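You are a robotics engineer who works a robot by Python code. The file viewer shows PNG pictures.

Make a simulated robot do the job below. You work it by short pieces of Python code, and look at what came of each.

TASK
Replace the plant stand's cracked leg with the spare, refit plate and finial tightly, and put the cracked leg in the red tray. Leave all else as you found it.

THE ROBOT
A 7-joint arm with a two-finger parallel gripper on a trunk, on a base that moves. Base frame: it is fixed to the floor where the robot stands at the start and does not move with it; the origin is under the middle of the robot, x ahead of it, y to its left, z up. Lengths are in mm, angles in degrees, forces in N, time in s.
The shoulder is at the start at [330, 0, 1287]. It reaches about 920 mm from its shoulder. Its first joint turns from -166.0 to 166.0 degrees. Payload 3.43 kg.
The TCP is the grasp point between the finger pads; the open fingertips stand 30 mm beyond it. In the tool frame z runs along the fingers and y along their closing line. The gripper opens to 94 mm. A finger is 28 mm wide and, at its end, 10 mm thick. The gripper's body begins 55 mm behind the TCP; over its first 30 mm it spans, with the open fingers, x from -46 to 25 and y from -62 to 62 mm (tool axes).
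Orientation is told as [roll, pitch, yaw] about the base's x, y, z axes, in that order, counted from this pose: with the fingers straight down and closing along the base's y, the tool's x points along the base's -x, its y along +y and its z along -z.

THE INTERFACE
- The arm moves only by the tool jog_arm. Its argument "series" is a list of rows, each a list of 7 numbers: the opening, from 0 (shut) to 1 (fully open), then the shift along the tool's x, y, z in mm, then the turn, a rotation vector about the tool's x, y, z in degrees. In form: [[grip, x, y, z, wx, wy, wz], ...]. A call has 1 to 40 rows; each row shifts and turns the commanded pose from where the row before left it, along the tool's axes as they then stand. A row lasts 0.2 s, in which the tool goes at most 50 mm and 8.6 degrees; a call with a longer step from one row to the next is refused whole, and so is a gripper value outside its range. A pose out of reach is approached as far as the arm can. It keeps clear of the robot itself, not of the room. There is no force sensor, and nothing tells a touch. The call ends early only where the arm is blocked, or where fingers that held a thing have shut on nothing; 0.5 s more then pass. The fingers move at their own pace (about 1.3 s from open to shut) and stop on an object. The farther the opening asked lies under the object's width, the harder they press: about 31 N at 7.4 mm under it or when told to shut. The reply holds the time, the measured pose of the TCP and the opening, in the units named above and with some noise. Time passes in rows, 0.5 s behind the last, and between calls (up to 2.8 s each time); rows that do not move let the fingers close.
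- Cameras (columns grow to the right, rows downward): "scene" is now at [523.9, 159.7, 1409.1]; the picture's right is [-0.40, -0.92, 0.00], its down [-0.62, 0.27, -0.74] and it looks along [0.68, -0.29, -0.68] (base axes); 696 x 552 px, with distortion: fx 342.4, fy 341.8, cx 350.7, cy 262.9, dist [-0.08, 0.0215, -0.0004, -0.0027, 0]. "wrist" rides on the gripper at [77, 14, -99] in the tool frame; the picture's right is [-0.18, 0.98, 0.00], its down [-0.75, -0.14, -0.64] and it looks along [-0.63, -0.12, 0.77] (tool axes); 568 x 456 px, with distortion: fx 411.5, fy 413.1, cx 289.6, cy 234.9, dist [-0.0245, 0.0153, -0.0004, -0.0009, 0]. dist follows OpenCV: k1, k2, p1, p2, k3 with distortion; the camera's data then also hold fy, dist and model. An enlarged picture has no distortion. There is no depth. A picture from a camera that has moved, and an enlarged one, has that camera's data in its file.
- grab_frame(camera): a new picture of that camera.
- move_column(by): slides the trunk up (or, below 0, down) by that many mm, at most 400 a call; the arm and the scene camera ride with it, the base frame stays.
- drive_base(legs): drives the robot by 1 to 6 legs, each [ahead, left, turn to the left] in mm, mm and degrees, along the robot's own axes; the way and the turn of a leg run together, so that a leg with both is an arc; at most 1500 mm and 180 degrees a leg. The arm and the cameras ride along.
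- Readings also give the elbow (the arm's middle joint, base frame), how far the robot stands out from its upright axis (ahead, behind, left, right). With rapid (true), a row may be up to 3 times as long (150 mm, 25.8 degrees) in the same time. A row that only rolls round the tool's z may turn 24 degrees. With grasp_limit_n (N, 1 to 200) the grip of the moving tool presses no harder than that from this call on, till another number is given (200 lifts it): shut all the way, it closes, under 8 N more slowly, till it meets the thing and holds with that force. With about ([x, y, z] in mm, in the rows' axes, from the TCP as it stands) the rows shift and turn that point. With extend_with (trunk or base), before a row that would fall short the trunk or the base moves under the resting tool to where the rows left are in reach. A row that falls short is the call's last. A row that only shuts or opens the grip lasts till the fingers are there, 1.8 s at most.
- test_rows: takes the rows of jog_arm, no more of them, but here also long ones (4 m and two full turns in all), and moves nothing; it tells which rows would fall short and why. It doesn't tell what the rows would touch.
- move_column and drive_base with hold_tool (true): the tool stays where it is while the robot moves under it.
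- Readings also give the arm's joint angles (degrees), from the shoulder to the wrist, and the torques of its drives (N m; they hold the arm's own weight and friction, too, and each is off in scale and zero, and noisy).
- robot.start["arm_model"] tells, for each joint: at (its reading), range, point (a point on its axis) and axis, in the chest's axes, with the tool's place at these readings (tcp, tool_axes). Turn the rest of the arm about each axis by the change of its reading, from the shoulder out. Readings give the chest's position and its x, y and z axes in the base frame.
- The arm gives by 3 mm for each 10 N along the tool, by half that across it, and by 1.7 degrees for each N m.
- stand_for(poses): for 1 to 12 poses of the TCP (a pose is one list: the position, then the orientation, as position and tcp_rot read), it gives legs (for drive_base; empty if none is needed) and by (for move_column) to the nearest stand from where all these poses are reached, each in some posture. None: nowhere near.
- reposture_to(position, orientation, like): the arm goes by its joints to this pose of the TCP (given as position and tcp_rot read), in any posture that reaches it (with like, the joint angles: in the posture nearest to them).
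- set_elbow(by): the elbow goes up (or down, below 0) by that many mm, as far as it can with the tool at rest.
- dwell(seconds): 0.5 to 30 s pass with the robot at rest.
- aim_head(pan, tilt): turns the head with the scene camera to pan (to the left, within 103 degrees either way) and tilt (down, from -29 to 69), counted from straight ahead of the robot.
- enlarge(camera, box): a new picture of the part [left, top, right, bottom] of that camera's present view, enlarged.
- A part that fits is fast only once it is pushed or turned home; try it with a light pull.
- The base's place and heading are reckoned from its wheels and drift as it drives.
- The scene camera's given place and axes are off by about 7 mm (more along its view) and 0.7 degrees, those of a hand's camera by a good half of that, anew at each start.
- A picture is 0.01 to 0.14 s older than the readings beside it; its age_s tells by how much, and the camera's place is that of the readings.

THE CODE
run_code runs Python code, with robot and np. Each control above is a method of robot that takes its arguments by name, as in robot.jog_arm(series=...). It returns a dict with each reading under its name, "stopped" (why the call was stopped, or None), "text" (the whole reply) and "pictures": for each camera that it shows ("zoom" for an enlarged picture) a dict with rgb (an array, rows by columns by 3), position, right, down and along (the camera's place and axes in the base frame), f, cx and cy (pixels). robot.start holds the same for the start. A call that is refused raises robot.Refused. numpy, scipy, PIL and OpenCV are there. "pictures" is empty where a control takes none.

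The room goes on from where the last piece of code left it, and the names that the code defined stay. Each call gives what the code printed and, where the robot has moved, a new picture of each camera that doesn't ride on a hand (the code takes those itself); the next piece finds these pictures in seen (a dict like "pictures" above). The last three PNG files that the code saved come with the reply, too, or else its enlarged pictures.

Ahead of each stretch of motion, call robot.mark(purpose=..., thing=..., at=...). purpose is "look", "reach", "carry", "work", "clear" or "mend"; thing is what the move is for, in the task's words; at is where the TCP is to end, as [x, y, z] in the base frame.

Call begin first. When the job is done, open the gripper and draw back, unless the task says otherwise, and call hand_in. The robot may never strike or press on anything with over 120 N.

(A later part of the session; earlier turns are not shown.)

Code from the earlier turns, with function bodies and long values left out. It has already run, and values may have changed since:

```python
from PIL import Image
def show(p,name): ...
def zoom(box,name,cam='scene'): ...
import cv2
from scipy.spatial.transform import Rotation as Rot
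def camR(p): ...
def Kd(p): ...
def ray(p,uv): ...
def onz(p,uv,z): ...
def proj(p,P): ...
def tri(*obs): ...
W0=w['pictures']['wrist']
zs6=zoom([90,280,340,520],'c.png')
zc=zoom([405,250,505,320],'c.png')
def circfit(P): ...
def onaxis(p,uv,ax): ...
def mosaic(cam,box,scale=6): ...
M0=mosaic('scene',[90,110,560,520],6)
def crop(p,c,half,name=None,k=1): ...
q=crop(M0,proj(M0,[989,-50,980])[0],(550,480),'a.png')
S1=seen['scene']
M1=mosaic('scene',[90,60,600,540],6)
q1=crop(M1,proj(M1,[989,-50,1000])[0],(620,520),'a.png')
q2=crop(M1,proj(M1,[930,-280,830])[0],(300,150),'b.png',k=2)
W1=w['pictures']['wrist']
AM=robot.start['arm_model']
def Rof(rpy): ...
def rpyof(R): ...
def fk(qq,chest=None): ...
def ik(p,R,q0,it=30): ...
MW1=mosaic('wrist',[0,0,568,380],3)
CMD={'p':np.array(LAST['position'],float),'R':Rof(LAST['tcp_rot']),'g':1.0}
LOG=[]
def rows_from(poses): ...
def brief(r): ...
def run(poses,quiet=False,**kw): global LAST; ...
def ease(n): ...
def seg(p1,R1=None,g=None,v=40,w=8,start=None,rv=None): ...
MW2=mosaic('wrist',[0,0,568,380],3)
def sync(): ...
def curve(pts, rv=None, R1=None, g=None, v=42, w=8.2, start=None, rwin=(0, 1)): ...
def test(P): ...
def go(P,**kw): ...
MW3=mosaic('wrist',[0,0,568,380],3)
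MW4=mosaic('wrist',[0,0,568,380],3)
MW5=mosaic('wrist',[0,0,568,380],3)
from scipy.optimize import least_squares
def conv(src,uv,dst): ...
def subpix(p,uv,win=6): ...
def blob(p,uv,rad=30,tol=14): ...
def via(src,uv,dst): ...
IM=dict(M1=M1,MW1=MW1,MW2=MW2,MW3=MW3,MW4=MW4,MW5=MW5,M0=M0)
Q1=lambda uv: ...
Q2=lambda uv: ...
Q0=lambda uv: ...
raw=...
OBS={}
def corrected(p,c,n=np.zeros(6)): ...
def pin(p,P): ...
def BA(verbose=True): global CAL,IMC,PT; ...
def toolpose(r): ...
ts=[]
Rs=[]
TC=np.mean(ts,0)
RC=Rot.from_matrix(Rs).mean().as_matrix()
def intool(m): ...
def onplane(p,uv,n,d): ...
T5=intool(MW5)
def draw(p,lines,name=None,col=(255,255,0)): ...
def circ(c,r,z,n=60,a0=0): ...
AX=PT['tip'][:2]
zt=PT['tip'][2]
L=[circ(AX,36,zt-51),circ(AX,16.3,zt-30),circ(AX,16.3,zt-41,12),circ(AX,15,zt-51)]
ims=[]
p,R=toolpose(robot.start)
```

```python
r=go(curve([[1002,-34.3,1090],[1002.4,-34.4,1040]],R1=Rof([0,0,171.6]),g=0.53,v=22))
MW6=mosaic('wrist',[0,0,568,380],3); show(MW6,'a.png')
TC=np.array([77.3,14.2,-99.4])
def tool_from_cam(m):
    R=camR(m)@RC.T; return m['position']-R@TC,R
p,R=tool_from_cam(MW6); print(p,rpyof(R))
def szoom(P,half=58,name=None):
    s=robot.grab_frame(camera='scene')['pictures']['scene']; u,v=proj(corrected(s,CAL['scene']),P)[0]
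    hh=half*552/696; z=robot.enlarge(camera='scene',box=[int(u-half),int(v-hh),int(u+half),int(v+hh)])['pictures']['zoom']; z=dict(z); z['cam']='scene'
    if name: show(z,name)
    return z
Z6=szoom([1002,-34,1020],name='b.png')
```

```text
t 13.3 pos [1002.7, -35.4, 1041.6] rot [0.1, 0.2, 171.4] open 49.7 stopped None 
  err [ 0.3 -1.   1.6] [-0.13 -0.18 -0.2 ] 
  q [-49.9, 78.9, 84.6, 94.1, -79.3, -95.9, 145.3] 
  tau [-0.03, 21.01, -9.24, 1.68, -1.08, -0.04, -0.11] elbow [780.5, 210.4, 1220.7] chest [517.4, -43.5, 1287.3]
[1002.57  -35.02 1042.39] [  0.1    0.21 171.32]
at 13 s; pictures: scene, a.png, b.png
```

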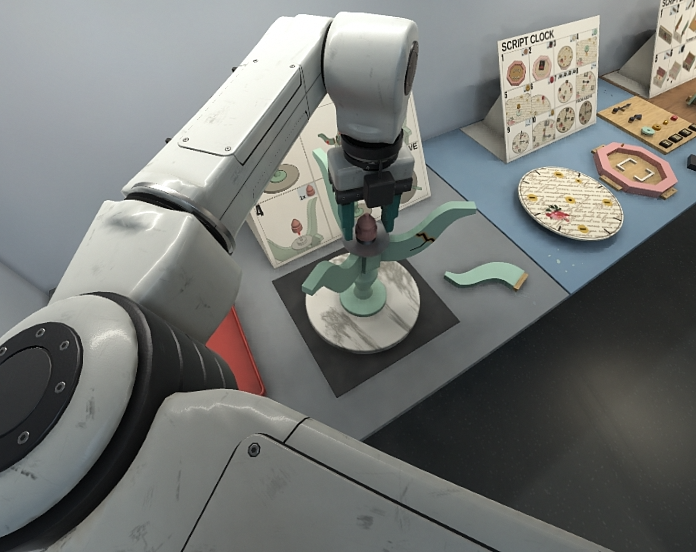

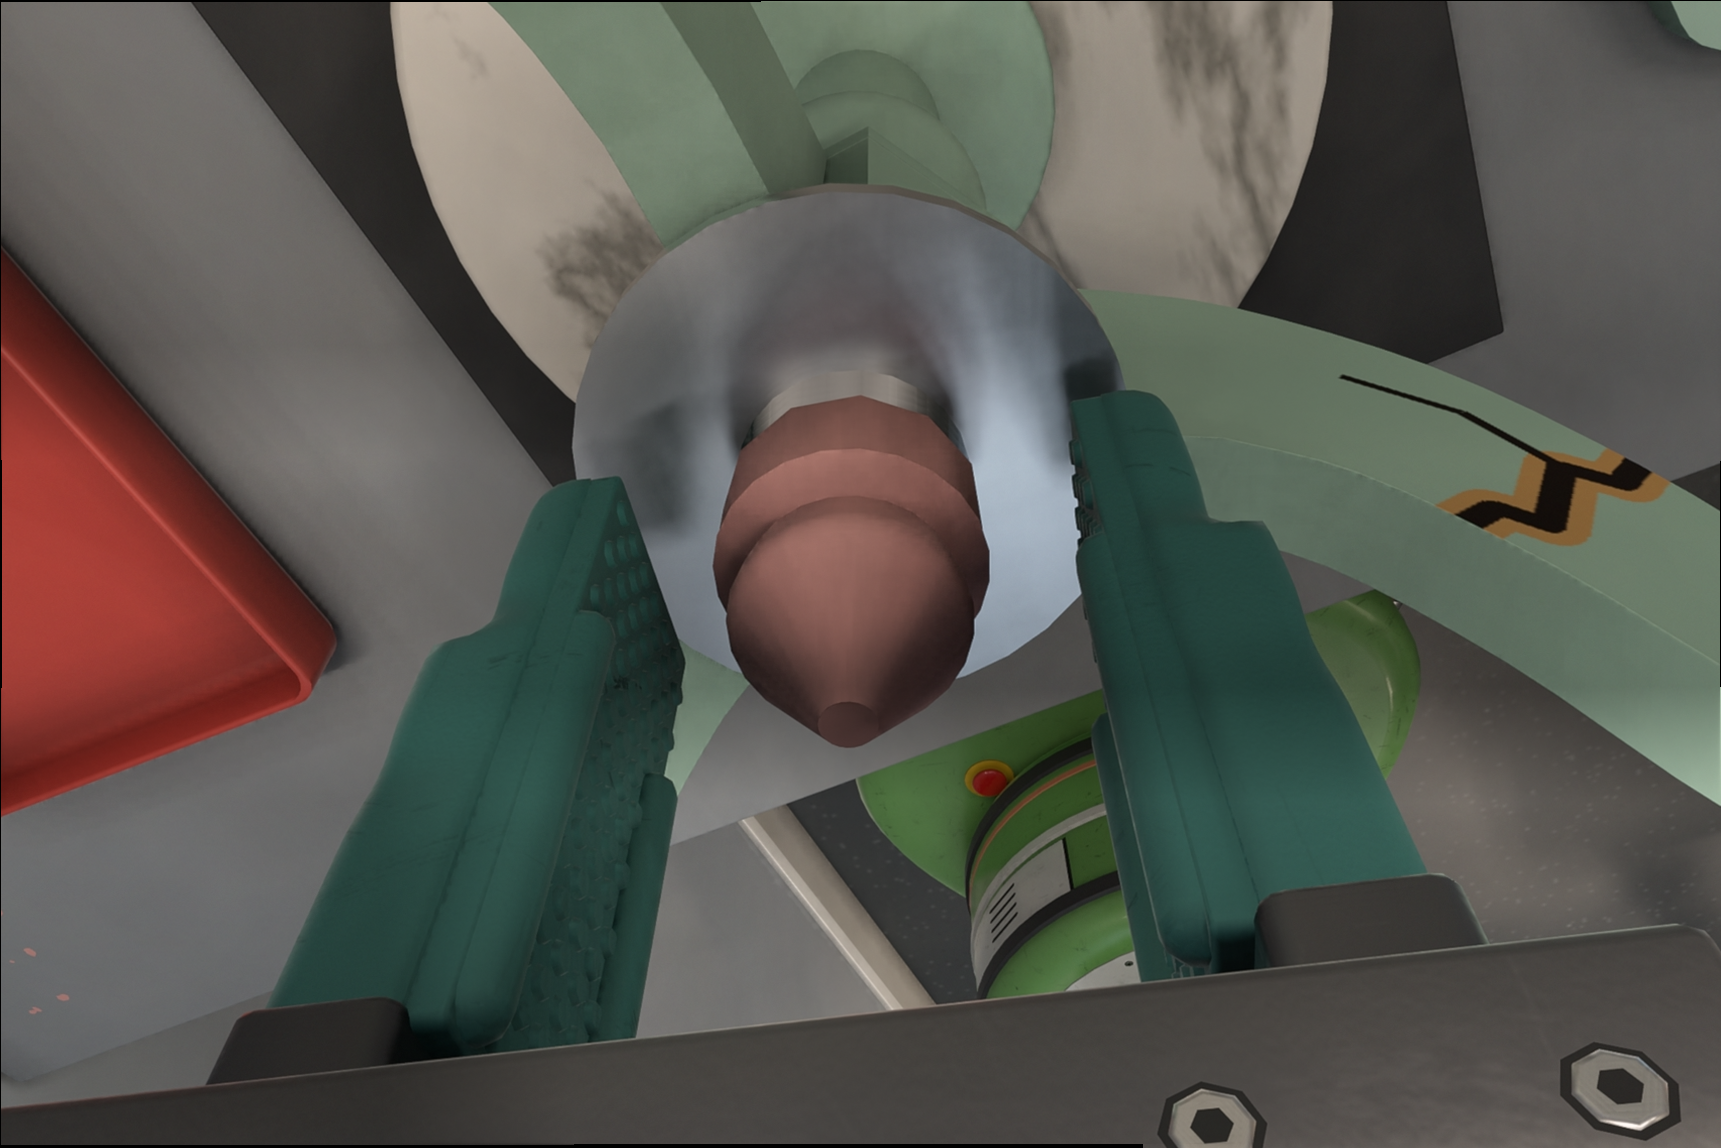

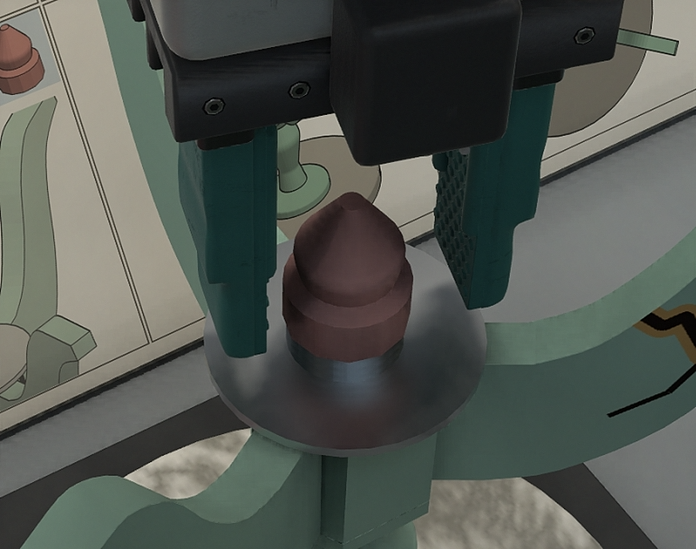

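```python
IM['MW6']=MW6; OBS['tip']['MW6']=(848.5,724); OBS['mat2']['MW6']=subpix(MW6,(1503,331),9)
OBS['crackB']=dict(MW5=(1241,182),MW6=(1340,376.5))
import inspect
def BA(verbose=True,sp=.6,sr=.1):
    global CAL,PT,IMC,NN
    ims=list(IM); ks=list(OBS)
    X0=np.array([tri(*[(IM[i],uv) for i,uv in OBS[k].items()])[0] for k in ks])
    def unpack(x):
        cal=dict(scene=x[:6],wrist=x[6:12]); N=x[12:12+6*len(ims)].reshape(-1,6); X=x[12+6*len(ims):].reshape(-1,3)
        return cal,N,X,{i:corrected(IM[i],cal[IM[i]['cam']],N[j]) for j,i in enumerate(ims)}
    def res(x):
        cal,N,X,C=unpack(x); r=[cal['scene']/np.array([4,4,7,.5,.5,.5]),cal['wrist']/np.array([2.5,2.5,4,.3,.3,.3])]
        for j,i in enumerate(ims): r.append(N[j]/(np.array([6,6,sp,sr,sr,.6]) if i=='M0' else np.array([sp]*3+[sr]*3)))
        for k,Xk in zip(ks,X):
            for i,uv in OBS[k].items(): r.append((pin(C[i],Xk)[0]-uv)/(1.5 if k.startswith('mat') else 0.8))
        return np.concatenate(r)
    s=least_squares(res,np.r_[np.zeros(12+6*len(ims)),X0.ravel()],loss='soft_l1',f_scale=2)
    CAL,N,X,IMC=unpack(s.x); PT=dict(zip(ks,X)); NN=dict(zip(ims,N)); sd=np.sqrt(np.diag(np.linalg.inv(s.jac.T@s.jac)))
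    print('cost',s.cost,CAL,sd[:12])
    if verbose:
        for j,i in enumerate(ims): print(i,N[j])
        for j,k in enumerate(ks): print(k,PT[k],[round(float(np.linalg.norm(pin(IMC[i],PT[k])[0]-uv)),1) for i,uv in OBS[k].items()])
BA()
T5=intool(MW5);T6=intool(MW6)
def shifted(p,d): o=dict(p); o['position']=p['position']+np.array(d); return o
print(tri((shifted(T5,[0,22.1,0]),(436,507)),(T6,(621,477))),tri((shifted(T5,[0,22.1,0]),(520,685)),(T6,(685,660))),tri((shifted(T5,[0,-22.1,0]),(1279,368)),(T6,(1072,402))))
pc,Rc=IMC['MW6']['position'],camR(IMC['MW6'])
print('tip in tool',T6['position']+camR(T6)@Rc.T@(PT['tip']-pc))
```

```text
cost 12.572842352601072 {'scene': array([-1.86, -3.62,  1.45, -0.12, -0.06,  0.13]), 'wrist': array([ 1.34, -1.2 , -0.22,  0.03,  0.23, -0.19])} [1.14 1.93 2.71 0.14 0.17 0.15 0.7  1.87 2.32 0.09 0.12 0.16]
M1 [ 0.06  0.02 -0.02  0.02 -0.01 -0.01]
MW1 [ 0.13  0.04 -0.19  0.03 -0.    0.01]
MW2 [-0.15  0.04  0.11  0.01  0.02 -0.01]
MW3 [ 0.08 -0.14 -0.14 -0.05 -0.01 -0.03]
MW4 [-0.04  0.33  0.79  0.03  0.01  0.06]
MW5 [-0.2   0.08 -0.62  0.03 -0.03 -0.  ]
M0 [ 1.12 -0.58  0.06 -0.01  0.01 -0.04]
MW6 [ 0.12 -0.36  0.07 -0.05  0.02  0.01]
tip [1002.56  -34.17 1047.97] [0.5, 0.8, 0.2, 0.1, 0.5, 0.0]
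La [ 918.09   88.49 1064.34] [0.1, 0.5, 0.3, 0.9]
Lb [ 906.89   80.06 1064.34] [0.2, 0.9, 0.5, 0.4, 0.6]
Lc [ 905.97   81.38 1054.39] [0.4, 0.3]
Ld [ 917.04   89.84 1054.27] [0.4, 0.4, 0.2]
mat1 [850.91  82.85 804.12] [0.2, 0.2, 0.4, 0.7, 0.8]
mat2 [ 885.46 -185.41  805.01] [0.3, 0.2, 0.6, 0.5, 0.2, 0.4]
mat3 [1119.28  117.15  805.28] [0.7, 0.9, 0.2, 0.4, 0.4]
crack [968.89 -95.77 973.6 ] [0.6, 0.7, 0.3]
spot [830.38 406.1  802.32] [0.2, 0.1, 0.1, 0.0]
spot2 [814.72 445.51 802.31] [0.0, 0.1, 0.0, 0.2, 0.1]
sp_tip [ 990.09 -218.79  816.37] [0.1, 0.3, 0.3]
sp_top [ 901.7  -324.51  816.83] [0.6, 2.0, 0.4]
sp_bot [ 922.1  -370.54  816.67] [0.2, 0.6, 0.3]
Cn [ 938.58 -168.46 1064.45] [0.3, 0.2]
Cf [ 951.36 -173.53 1064.6 ] [0.1, 0.0]
crackB [ 981.84 -101.45  973.01] [0.1, 0.1]
(array([ 15.02, -24.91,  24.72]), [0.03, 0.03]) (array([-12.2 , -25.33,  25.61]), [0.05, 0.05]) (array([14.44, 25.94, 25.82]), [0.01, 0.01])
tip in tool [-0.27 -1.27 -5.5 ]
at 13 s; pictures: none, as the robot has not moved
```

```python
PF=np.array([1002.4,-33.1,1035.0])
GC,GO=0.22,0.45
def hold(P,g=None,n=1):
    p,R,g0=P[-1] if P else (CMD['p'],CMD['R'],CMD['g']); return P+[(p,R,g0 if g is None else g)]*n
r=go(hold(seg(PF,g=0.42),GC))
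def wz(box=[190,100,380,260],name=None):
    z=dict(robot.enlarge(camera='wrist',box=box)['pictures']['zoom']); z['cam']='wrist'
    if name: show(z,name)
    return z
WG0=wz(name='a.png'); SG0=szoom([975,-60,1020],half=116)
robot.mark(purpose='work',thing='finial',at=list(PF))
r=go(seg(PF+[0,0,0.2],rv=[0,0,30],w=8))
WG1=wz(name='b.png'); SG1=szoom([975,-60,1020],half=116)
Image.fromarray(np.hstack([SG0['rgb'][:540],SG1['rgb'][:540]])).save('c.png')
```

```text
t 14.2 pos [1002.4, -32.7, 1036.1] rot [0.2, 0.2, 171.3] open 30.3 stopped None 
  err [0.  0.4 1.1] [-0.23 -0.17 -0.3 ] 
  q [-50.1, 78.5, 84.8, 94.1, -78.9, -95.6, 145.6] 
  tau [-0.44, 20.4, -8.8, 1.0, -0.88, 0.06, 0.04] elbow [783.8, 209.0, 1216.1] chest [517.3, -43.5, 1287.3]
t 15.6 pos [1002.5, -32.6, 1036.2] rot [0.2, -0.1, -158.6] open 29.9 stopped None 
  err [0.1 0.5 1. ] [-0.22  0.02 -0.2 ] 
  q [-50.0, 77.0, 83.4, 94.0, -77.5, -97.2, 115.9] 
  tau [-1.11, 20.15, -8.67, 0.44, -0.05, -0.11, -0.11] elbow [781.9, 208.7, 1209.8] chest [517.9, -42.8, 1288.1]
at 16 s; pictures: scene, a.png, b.png, c.png
```

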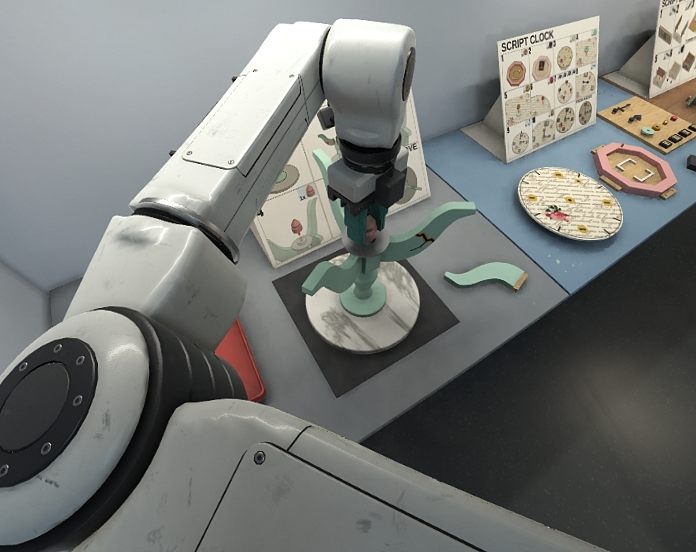

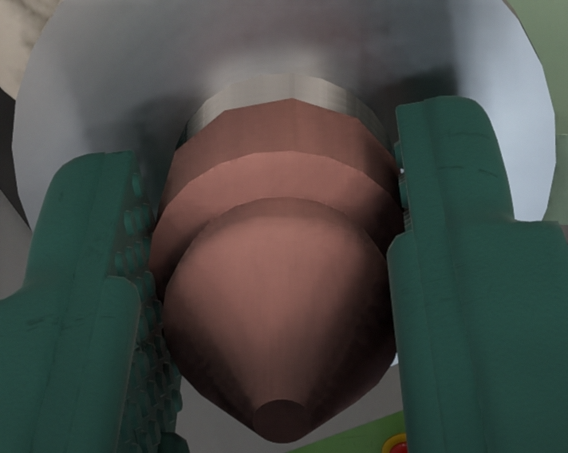

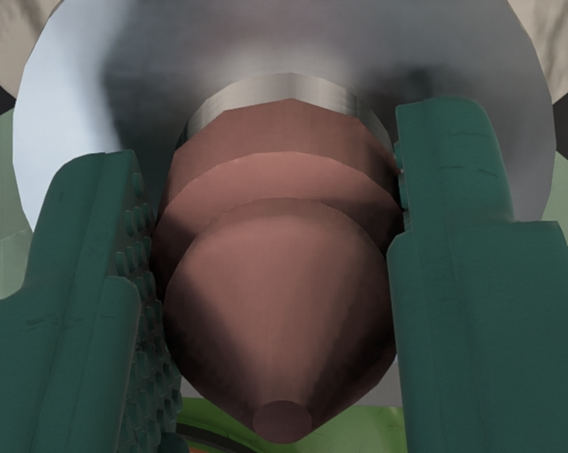

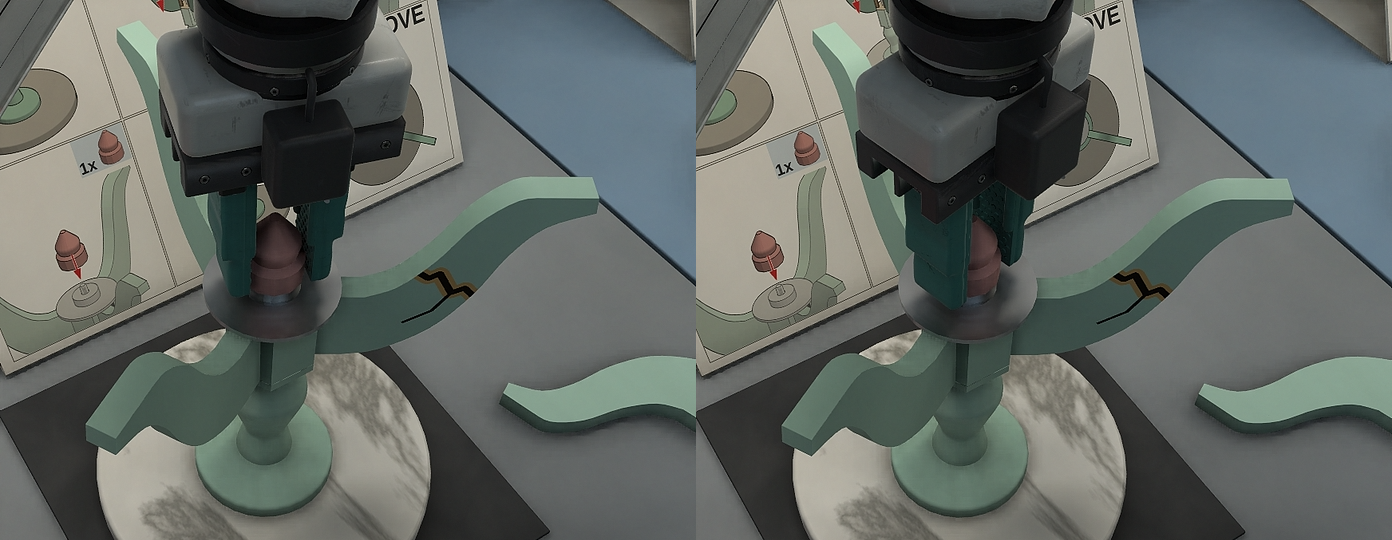

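```python
def rows_from(poses):
    p,R=CMD['p'],CMD['R']; rows=[]
    for pp,RR,g in poses:
        rows.append([float(g)]+[round(float(x),4)+0.0 for x in np.r_[R.T@(pp-p),Rot.from_matrix(R.T@RR).as_rotvec(degrees=True)]]); p,R=pp,RR
    return rows
def spin(deg,dz=0,g=None,w=22,start=None):
    p=(start[0] if start else CMD['p']); return seg(p+[0,0,dz],rv=[0,0,deg],g=g,w=w,start=start)
try:
    r=go(spin(270,1.3)); HELIX=True
except robot.Refused as e:
    print(e); HELIX=False
    P=spin(7,0.6); P+=spin(256,start=P[-1]); P+=spin(7,0.7,start=P[-1]); r=go(P)
WG2=wz(name='a.png'); SG2=szoom([1002,-34,1020],name='b.png')
```

```text
t 18.9 pos [1002.3, -34.1, 1038.8] rot [0.1, 0.1, 111.4] open 29.9 stopped None 
  err [-0.1 -1.   2.3] [-0.13  0.06 -0.2 ] 
  q [-49.4, 72.9, 78.7, 94.2, -73.4, -102.0, -153.1] 
  tau [-1.03, 21.24, -9.53, 0.78, 0.12, 0.37, -0.06] elbow [777.2, 203.4, 1188.6] chest [517.7, -42.8, 1287.8]
at 19 s; pictures: scene, a.png, b.png
```

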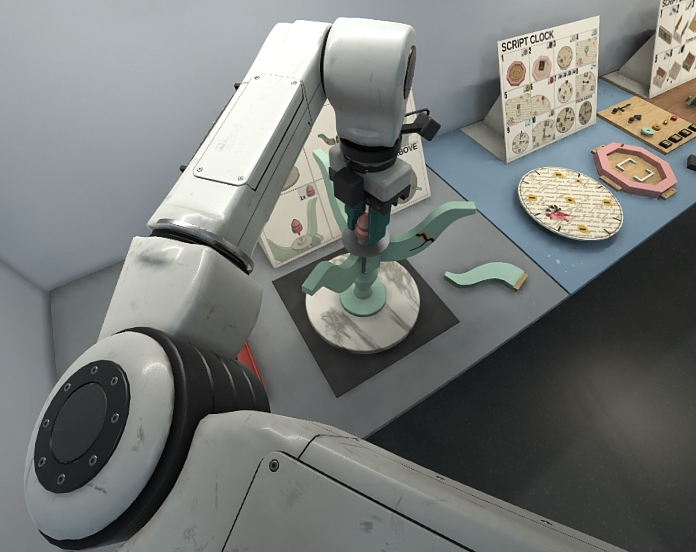

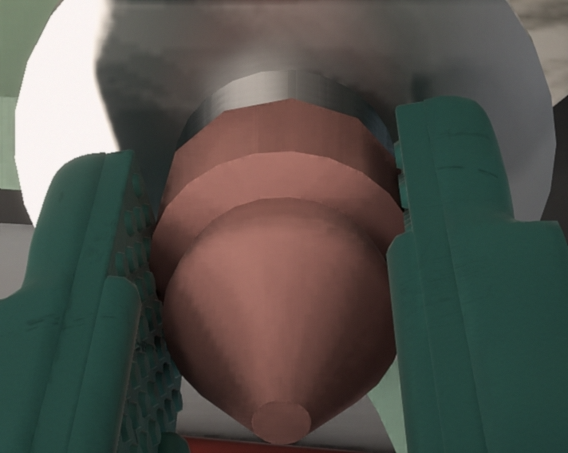

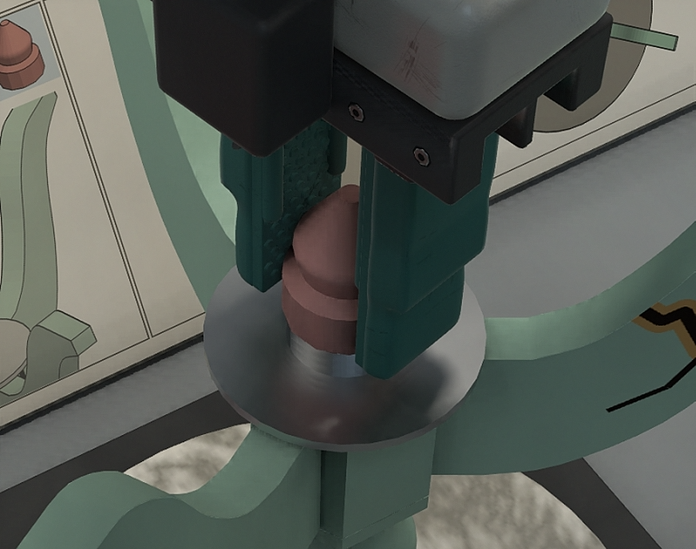

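```python
from scipy.ndimage import map_coordinates, gaussian_filter
def match(A,uv,B,uvB=None,h=20,s=25):
    uvB=uv if uvB is None else uvB
    def gr(p):
        a=p['rgb'].astype(np.float32); a=np.log(a+8); gx=cv2.Sobel(a,-1,1,0);gy=cv2.Sobel(a,-1,0,1); return np.sqrt(np.sqrt((gx**2+gy**2).sum(2)))
    a=cv2.getRectSubPix(gr(A),(2*h+1,2*h+1),tuple(map(float,uv))); b=cv2.getRectSubPix(gr(B),(2*(h+s)+1,2*(h+s)+1),tuple(map(float,uvB)))
    m=cv2.matchTemplate(b,a,cv2.TM_CCOEFF_NORMED); y,x=np.unravel_index(m[1:-1,1:-1].argmax(),m[1:-1,1:-1].shape); x+=1;y+=1
    dx=(m[y,x-1]-m[y,x+1])/(2*(m[y,x-1]-2*m[y,x]+m[y,x+1])); dy=(m[y-1,x]-m[y+1,x])/(2*(m[y-1,x]-2*m[y,x]+m[y+1,x]))
    return np.array([uvB[0]+x+dx-s,uvB[1]+y+dy-s]),float(m[y,x])
a=match(Z6,(640,400),SG2); b=match(Z6,(325,215),SG2); c=match(Z6,(315,342),SG2,h=18)
print(a[0]-(640,400),a[1],b[0]-(325,215),b[1],c[0]-(315,342),c[1])
r=go(seg(CMD['p']+[0,0,2]))
WG3=wz(name='a.png'); SG3=szoom([1002,-34,1020],name='b.png')
for uv in [(640,395),(325,210),(315,336),(385,360)]:
    m=match(SG2,uv,SG3); print(uv,m[0]-uv,m[1])
```

```text
[-1.16 -5.06] 0.992394745349884 [-1.85 -6.99] 0.49308186769485474 [-1.22 -7.82] 0.693256139755249
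t 19.3 pos [1002.3, -34.1, 1038.8] rot [0.1, 0.1, 111.5] open 29.9 stopped None 
  err [-0.1 -1.   0.3] [-0.13  0.06 -0.1 ] 
  q [-49.5, 72.8, 78.6, 94.3, -73.4, -102.0, -153.2] 
  tau [-1.51, 22.75, -10.56, 1.6, -0.54, -0.15, -0.11] elbow [781.3, 201.6, 1187.4] chest [518.1, -42.8, 1287.6]
(640, 395) [ 0.76 -0.08] 0.9922395944595337
(325, 210) [0.12 0.19] 0.9470844268798828
(315, 336) [-0.14  0.09] 0.9482702016830444
(385, 360) [0.48 0.17] 0.8706895112991333
at 19 s; pictures: scene, a.png, b.png
```

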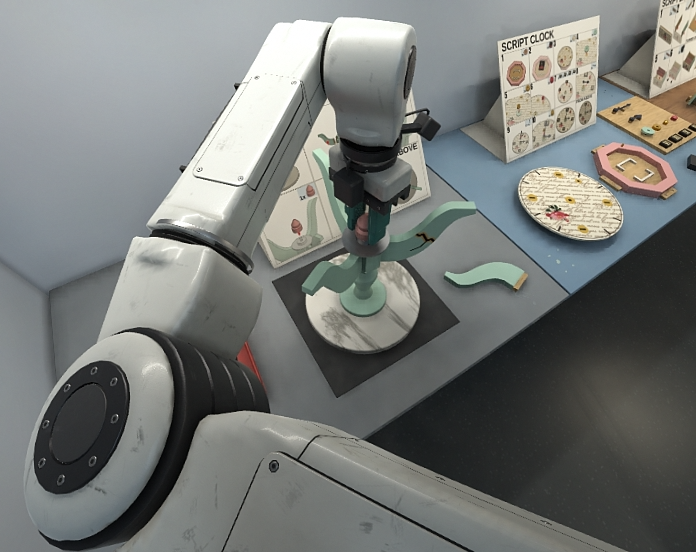

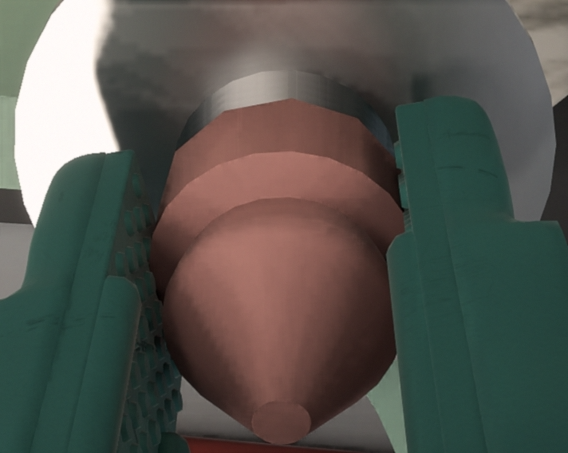

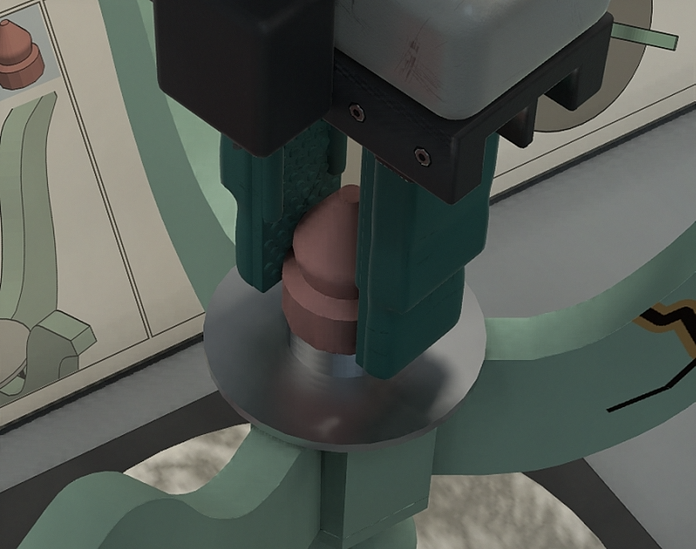

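```python
TURN=300
def gap(Z):
    ref=match(SG2,(640,395),Z); out=[]
    for uv in [(325,210),(315,336),(385,360)]:
        m=match(SG2,uv,Z,uvB=np.array(uv)+ref[0]-(640,395)-(0,10),s=28); d=m[0]-uv-(ref[0]-(640,395)); out.append((round(d[0]/4.4,2),round(-d[1]/2.9+1.0,2),round(m[1],2)))
    return out
def unscrew():
    global TURN
    z0=PF[2]+TURN/360*1.25
    P=hold([],GO); P+=spin(-300,z0-CMD['p'][2],start=P[-1]); P=hold(P,GC); P+=spin(300,1.04+2.5,start=P[-1])
    go(P); TURN+=300
    wz(name='a.png'); Z=szoom([1002,-34,1020],name='b.png'); print(TURN,'expected',TURN/360*1.25,gap(Z)); return Z
Z=unscrew()
```

```text
t 27.9 pos [1003.8, -34.9, 1036.4] rot [0.2, 0.2, 111.3] open 30.9 stopped None 
  err [ 1.4  -1.8  -3.18] [-0.26  0.11 -0.3 ] 
  q [-49.3, 72.4, 78.2, 94.2, -73.1, -102.4, -152.8] 
  tau [-2.58, 24.42, -11.27, 0.99, -0.2, -0.62, -0.12] elbow [777.5, 201.6, 1181.7] chest [518.8, -43.6, 1287.6]
600 expected 2.0833333333333335 [(np.float64(0.76), np.float64(2.65), 0.74), (np.float64(-0.06), np.float64(2.66), 0.75), (np.float64(1.55), np.float64(0.75), 0.87)]
at 28 s; pictures: scene, a.png, b.png
```

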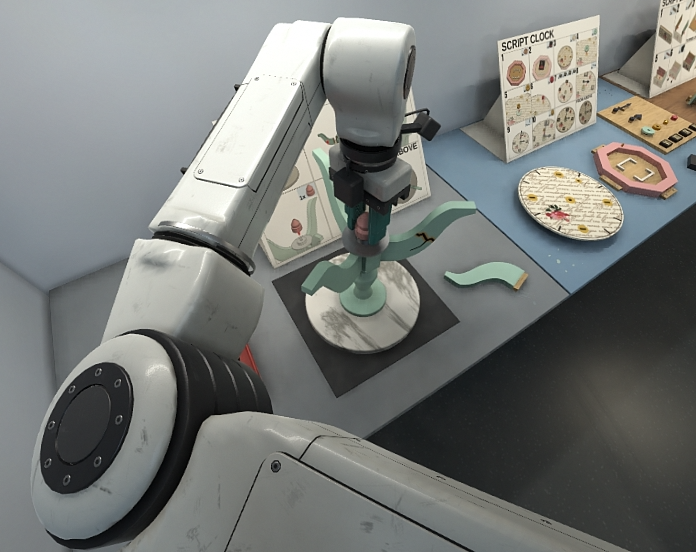

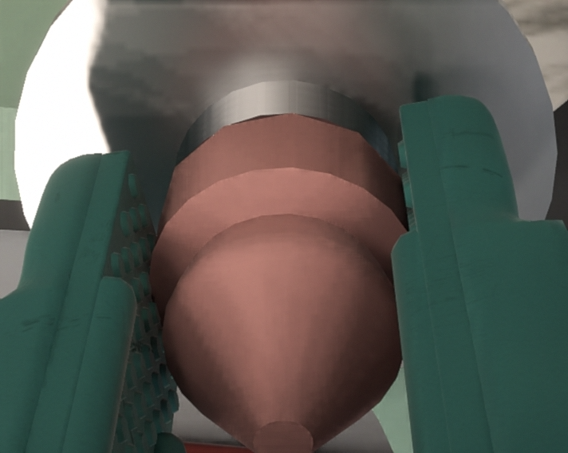

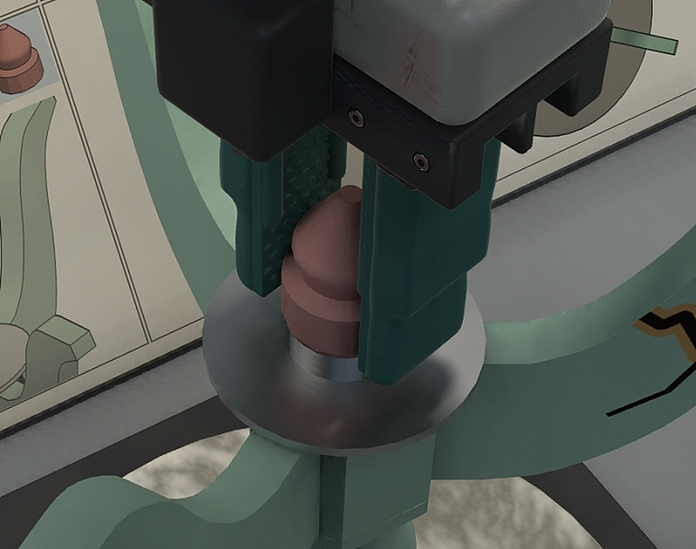

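```python
def unscrew():
    global TURN
    z0=PF[2]+1.2+TURN/360*1.5
    P=hold([],GO); P+=spin(-300,z0-CMD['p'][2],start=P[-1]); P=hold(P,GC); P+=spin(300,1.25+2.2,start=P[-1])
    go(P); TURN+=300
    wz(name='a.png'); Z=szoom([1002,-34,1020],name='b.png'); print(TURN,'expected',TURN/360*1.5,np.array(gap(Z)).tolist()); return Z
Z=unscrew()
```

```text
t 36.4 pos [1002.7, -35.0, 1040.5] rot [0.1, 0.3, 111.5] open 30.8 stopped None 
  err [ 0.3  -1.9  -1.65] [-0.32 -0.02 -0.1 ] 
  q [-49.3, 72.8, 78.1, 94.1, -73.6, -102.3, -153.0] 
  tau [-3.08, 23.06, -10.02, -0.25, 0.51, -0.69, -0.09] elbow [779.4, 200.9, 1187.4] chest [518.7, -43.6, 1287.7]
900 expected 3.75 [[1.34, 4.51, 0.81], [0.7, 1.7, 0.63], [1.84, 4.14, 0.85]]
at 36 s; pictures: scene, a.png, b.png
```

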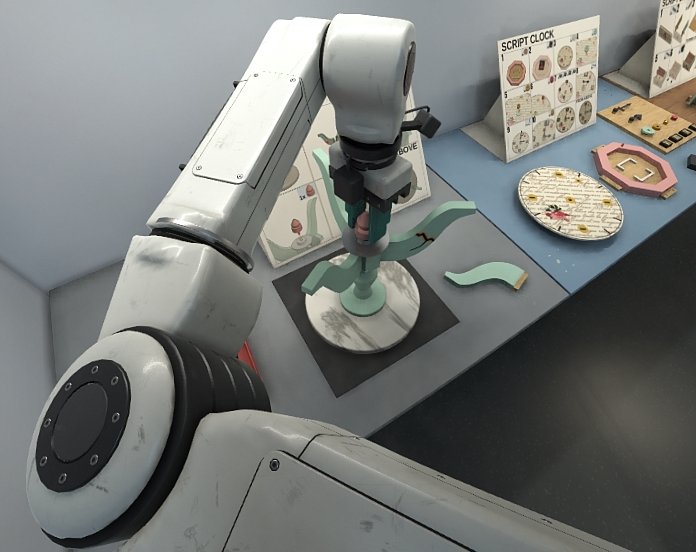

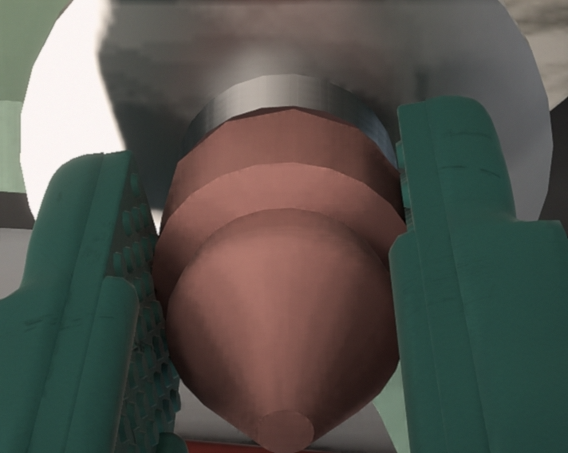

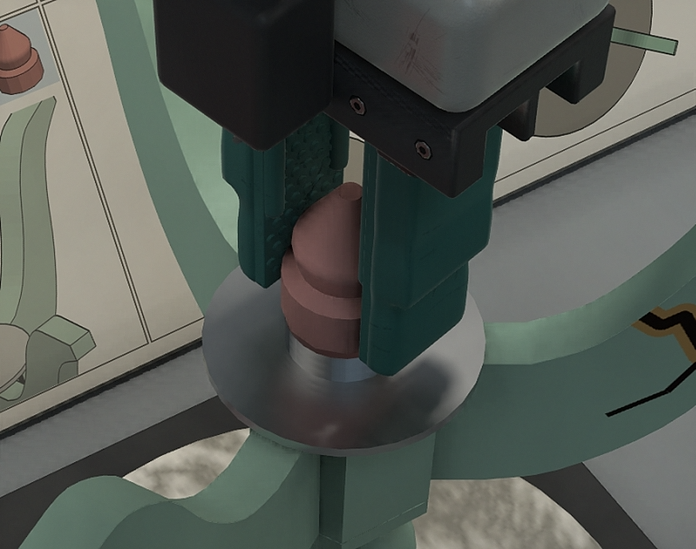

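```python
Zp=Z; WGp=wz()
r=go(seg(CMD['p']+[0,-0.7,3]))
WG4=wz(name='a.png'); Z=szoom([1002,-34,1020],name='b.png')
for uv in [(640,400),(325,210),(315,336),(385,355)]:
    m=match(Zp,uv,Z); print(uv,m[0]-uv,m[1])
```

```text
t 36.8 pos [1002.7, -35.0, 1040.6] rot [0.2, 0.3, 111.7] open 30.8 stopped None 
  err [ 0.3  -1.2  -4.55] [-0.35  0.08  0.1 ] 
  q [-49.2, 72.8, 78.0, 94.2, -73.5, -102.5, -153.3] 
  tau [-2.15, 26.96, -12.82, 2.08, -0.63, -0.71, -0.13] elbow [781.8, 202.0, 1181.8] chest [519.0, -43.4, 1287.4]
(640, 400) [ 1.84 -1.05] 0.9941732883453369
(325, 210) [ 0.9  -1.02] 0.8982591032981873
(315, 336) [ 1.24 -1.1 ] 0.9535351395606995
(385, 355) [ 1.92 -1.23] 0.9352270364761353
at 37 s; pictures: scene, a.png, b.png
```

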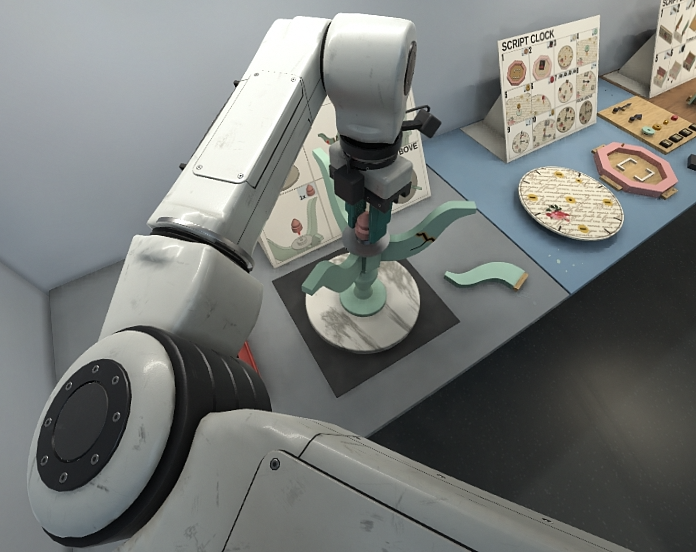

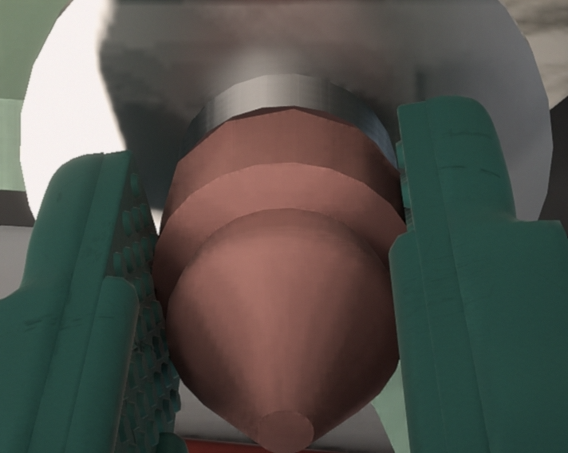

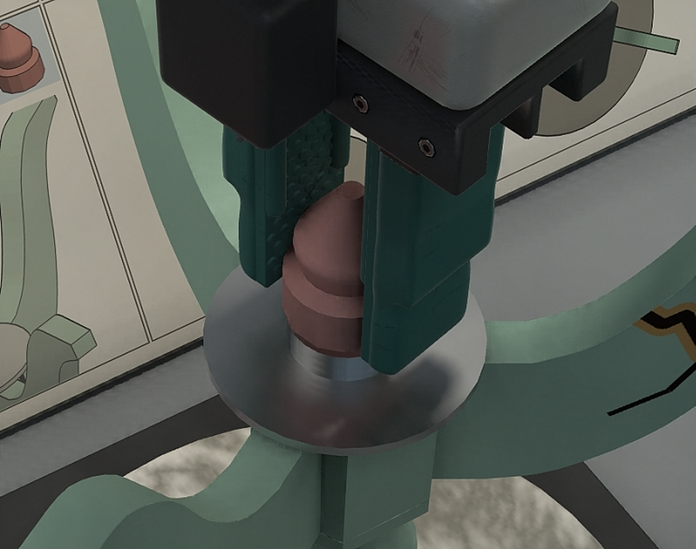

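```python
PF[:2]=[1002.5,-34.3]
def unscrew():
    global TURN
    z0=PF[2]+1.2+TURN/360*1.4
    P=seg(np.r_[PF[:2],z0+1]); P=hold(P,GO); P+=spin(-300,-1,start=P[-1]); P=hold(P,GC); P+=spin(300,1.2+2.8,start=P[-1])
    go(P); TURN+=300
    wz(name='a.png'); Z=szoom([1002,-34,1020],name='b.png'); print(TURN,'expected',TURN/360*1.4,np.array(gap(Z)).tolist()); return Z
Z=unscrew()
```

```text
t 45.4 pos [1002.5, -34.9, 1040.3] rot [0.1, 0.2, 111.5] open 29.9 stopped None 
  err [ 0.  -0.6 -3.4] [-0.22  0.02 -0.1 ] 
  q [-49.2, 72.2, 77.6, 94.3, -72.9, -103.0, -152.9] 
  tau [-1.66, 24.41, -12.03, 2.44, -0.86, -0.38, -0.02] elbow [781.1, 201.7, 1181.2] chest [519.0, -43.5, 1287.7]
1200 expected 4.666666666666667 [[1.19, 4.38, 0.72], [2.51, 2.73, 0.61], [3.06, 4.44, 0.86]]
at 45 s; pictures: scene, a.png, b.png
```

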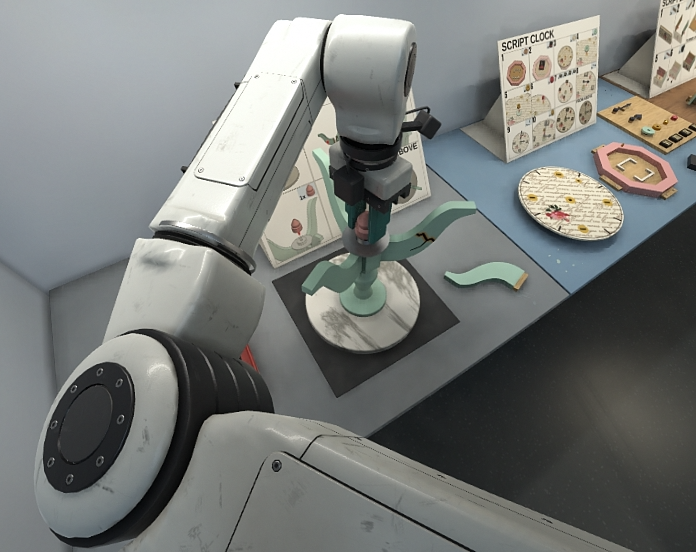

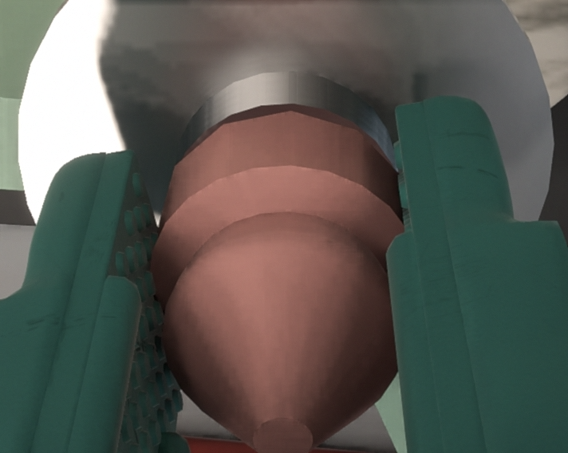

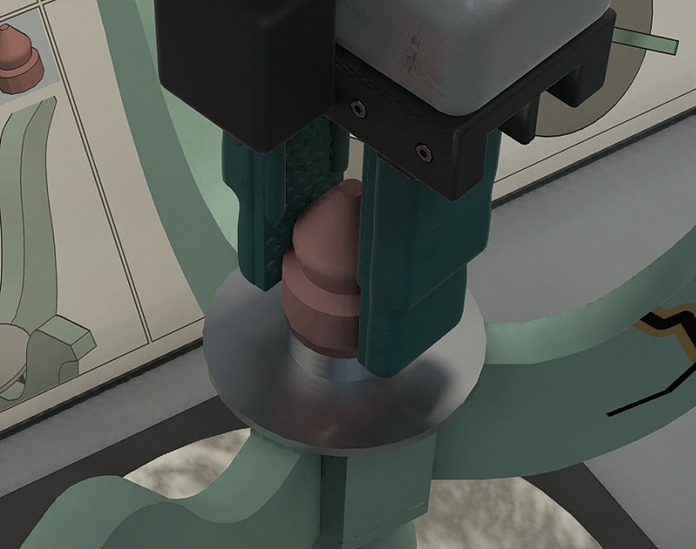

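```python
ZS=[Z]
def unscrew():
    global TURN
    z0=PF[2]+1.8+TURN/360*1.25
    P=hold([],GO); P+=spin(-300,z0-CMD['p'][2],start=P[-1]); P=hold(P,GC); P+=spin(300,1.04+2.8,start=P[-1])
    r=go(P); TURN+=300
    wz(name='a.png'); Z=szoom([1002,-34,1020],name='b.png'); ZS.append(Z); print(TURN,'expected',TURN/360*1.25)
    m=[match(ZS[-2],uv,Z,h=16,s=16) for uv in [(640,400),(338,192)]]; rise=-((m[1][0][1]-192)-(m[0][0][1]-400))/3.0; print('rise',rise,m[1][1])
    return r['position'][2]-CMD['p'][2],rise
for k in range(3):
    e,rise=unscrew()
    if e>-1.8 or not 0.5<rise<1.7: break
```

```text
t 54.1 pos [1003.6, -33.5, 1044.5] rot [0.1, 0.2, 111.6] open 30.9 stopped None 
  err [ 1.1   0.8  -0.31] [-0.22  0.02 -0.  ] 
  q [-49.5, 75.6, 80.6, 94.0, -76.2, -99.9, -153.9] 
  tau [-1.3, 22.3, -10.23, 1.25, -0.51, 0.18, -0.03] elbow [778.4, 207.8, 1201.8] chest [518.7, -43.4, 1287.6]
1500 expected 5.208333333333334
rise 5.40188925092419 0.7201700210571289
at 54 s; pictures: scene, a.png, b.png
```

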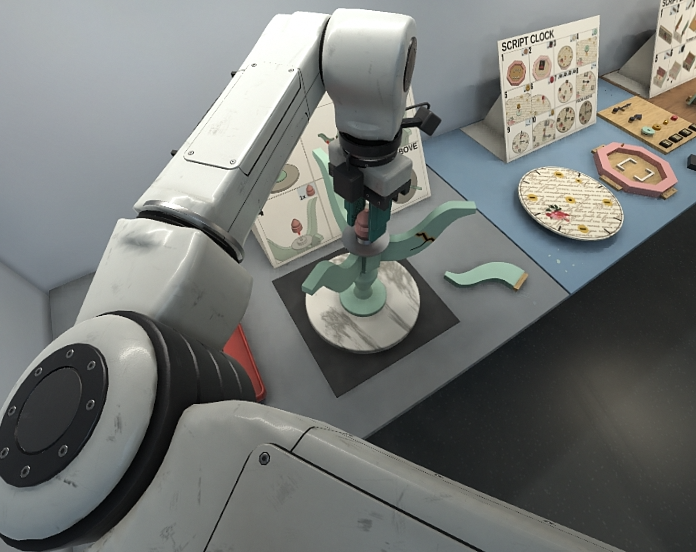

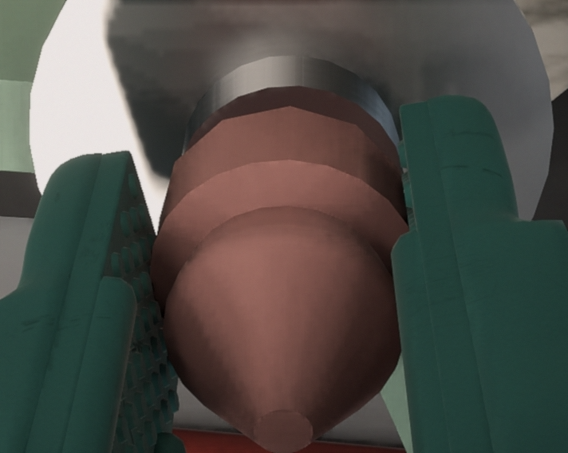

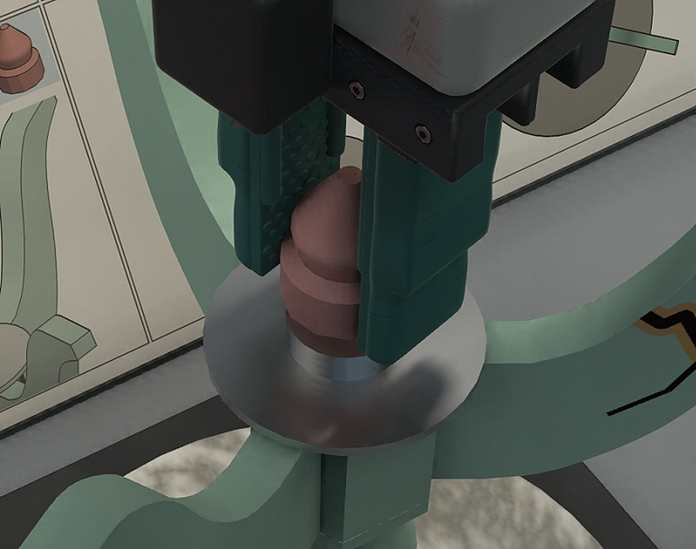

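```python
WF_free=wz(); SF_free=ZS[-1]; POSE_free=LOG[-1]
C1=IMC['M1']
for n,uv in dict(e1=(240,520),e2=(570,294),e3=(400,408)).items(): print(n,onz(C1,via(S1,uv,M1),802.5))
for n,uv in dict(t1=(139,327),t2=(227,292),t3=(267,393),t4=(161,443)).items(): print(n,onz(C1,via(S1,uv,M1),830))
AX=PT['tip'][:2].copy()
Cm=(PT['Cn']+PT['Cf'])/2; Lm=(PT['La']+PT['Lb'])/2
print(np.degrees(np.arctan2(*(Cm[:2]-AX)[::-1])),np.degrees(np.arctan2(*(Lm[:2]-AX)[::-1])),np.linalg.norm(Cm[:2]-AX),np.linalg.norm(Lm[:2]-AX))
TH=np.radians(-112.9); Rv=np.array([np.cos(TH),np.sin(TH),0]); Zv=np.array([0,0,1.]); Nv=np.cross(Rv,Zv)
def Rhor(al,sgn=1):
    x=sgn*(np.cos(np.radians(al))*Rv+np.sin(np.radians(al))*Zv); z=-Nv; return np.array([x,np.cross(z,x),z]).T
RNG=np.array(AM['range'])
def sols(p,R,n=120):
    out=[]; rs=np.random.RandomState(0)
    for i in range(n):
        qq=ik(np.array(p,float),R,rs.uniform(RNG[:,0],RNG[:,1])*0.8,60); qq=(qq+180)%360-180
        pp,RR,Pj,A=fk(qq)
        if np.linalg.norm(pp-p)<1 and (qq>RNG[:,0]).all() and (qq<RNG[:,1]).all(): out.append(np.r_[qq,Pj[3]])
    return np.array(out)
S=sols(np.r_[AX,975]+65*Rv+20*Nv,Rhor(28)); S=S[S[:,1]>0]; print(np.round(S[np.argsort(S[:,2])][::2]))
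```

```text
e1 [747.34 274.58 802.5 ]
e2 [ 842.03 -433.45  802.5 ]
e3 [794.02  -6.17 802.5 ]
t1 [1103.46  370.67  830.  ]
t2 [1112.78  203.46  830.  ]
t3 [896.89 184.8  830.  ]
t4 [886.76 355.2  830.  ]
-112.82597426871202 127.24982800476072 148.4447022488214 148.80275047484318
[[  66.   58. -140.  114.  -51.  -97.   -6.  661. -307. 1065.]
 [  67.   56. -139.  114.  -53.  -95.   -7.  653. -305. 1058.]
 [  70.   54. -138.  114.  -55.  -93.  -10.  638. -302. 1047.]
 [ 102.   30. -138.  112.  -71.  -63.  -26.  510. -209.  954.]
 [  77.   48. -136.  113.  -59.  -86.  -15.  602. -289. 1019.]
 [  84.   42. -136.  113.  -64.  -78.  -19.  568. -268.  994.]
 [-102.   43.  121.  127.   16.  -14. -170.  501.  198. 1004.]
 [-109.   36.  124.  115.  -46.   -2. -101.  482.  159.  977.]
 [ -89.   55.  125.  132.   45.  -31.  155.  557.  248. 1059.]
 [-135.   24.  143.  111.  -94.  -12.  -38.  449.   59.  936.]
 [-142.   22.  147.  111.  -92.  -16.  -39.  446.   41.  932.]]
at 54 s; pictures: 248_zoom.png
```

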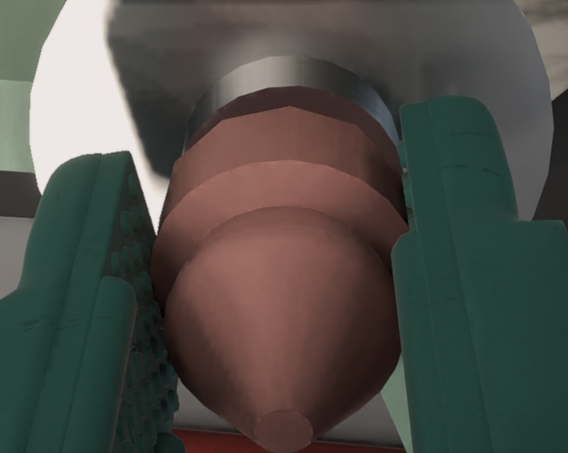

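```python
ZL=816.7
a=q2['rgb'].astype(int); m=((a[...,1]>150)&(a[...,1]-a[...,0]>15)&(a[...,1]>a[...,2])).astype(np.uint8)
n,l=cv2.connectedComponents(m); m=(l==l[200,700]).astype(np.uint8)
cnt=cv2.findContours(m,cv2.RETR_EXTERNAL,cv2.CHAIN_APPROX_NONE)[0][0][:,0,:]
O=np.array([onz(C1,Q2(uv),ZL) for uv in cnt[::4]])
top=onz(C1,Q2((925,392)),ZL); bot=onz(C1,Q2((1060,209)),ZL)
Us=(top-bot)/np.linalg.norm(top-bot); Rs_=np.cross(Us,Zv); print(top,bot,np.linalg.norm(top-bot),np.degrees(np.arctan2(Rs_[1],Rs_[0])))
PROF=np.c_[(O-top)@Rs_,(O-top)@Us]
poly=cv2.approxPolyDP(PROF.astype(np.float32)[:,None,:],0.2,True)[:,0,:]; print(poly.round(1).tolist())
def legpts(org,Rd,Ud,th=7):
    Nd=np.cross(Rd,Ud); return [org+PROF[:,:1]*Rd+PROF[:,1:]*Ud+s*th*Nd for s in(-1,1)]
RS=148.6-PROF[:,0].max(); ZH=1064.4-PROF[:,1].max(); print(RS,ZH)
def dirv(d): return np.array([np.cos(np.radians(d)),np.sin(np.radians(d)),0])
LEGS={d:legpts(np.r_[AX,ZH]+RS*dirv(d),dirv(d),Zv) for d in(-112.8,127.2,7.2)}
c=crop(C1,pin(C1,[1002,-50,1010])[0],(650,560)); draw(c,sum(LEGS.values(),[]),'a.png')
_=robot.grab_frame(camera='scene')
```

```text
[ 902.12 -324.99  816.7 ] [ 922.1  -370.22  816.7 ] 49.44696518756329 23.834331193807056
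[[0.0, -49.099998474121094], [0.699999988079071, -49.70000076293945], [14.5, -49.79999923706055], [23.5, -48.70000076293945], [29.600000381469727, -47.400001525878906], [35.79999923706055, -45.0], [45.5, -39.0], [53.0, -33.29999923706055], [58.29999923706055, -28.5], [60.70000076293945, -26.0], [66.19999694824219, -19.0], [71.0, -11.199999809265137], [74.4000015258789, -4.900000095367432], [78.0, 2.4000000953674316], [81.5999984741211, 11.0], [84.5, 20.5], [89.0999984741211, 32.5], [91.5, 37.5], [96.0999984741211, 45.29999923706055], [98.19999694824219, 48.20000076293945], [103.0, 53.0], [105.30000305175781, 54.400001525878906], [114.9000015258789, 59.099998474121094], [122.69999694824219, 62.0], [123.0999984741211, 62.599998474121094], [121.0, 71.80000305175781], [92.80000305175781, 71.80000305175781], [87.80000305175781, 71.30000305175781], [84.69999694824219, 70.0], [81.5, 67.9000015258789], [75.0999984741211, 62.099998474121094], [68.5, 54.20000076293945], [65.0, 48.599998474121094], [58.099998474121094, 34.599998474121094], [54.0, 27.399999618530273], [46.900001525878906, 17.399999618530273], [42.400001525878906, 12.0], [38.099998474121094, 7.699999809265137], [32.0, 3.9000000953674316], [22.399999618530273, -0.0], [0.8999999761581421, 0.0], [0.30000001192092896, -0.20000000298023224]]
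25.54894329811917 992.4857673781445
at 54 s; pictures: a.png
```

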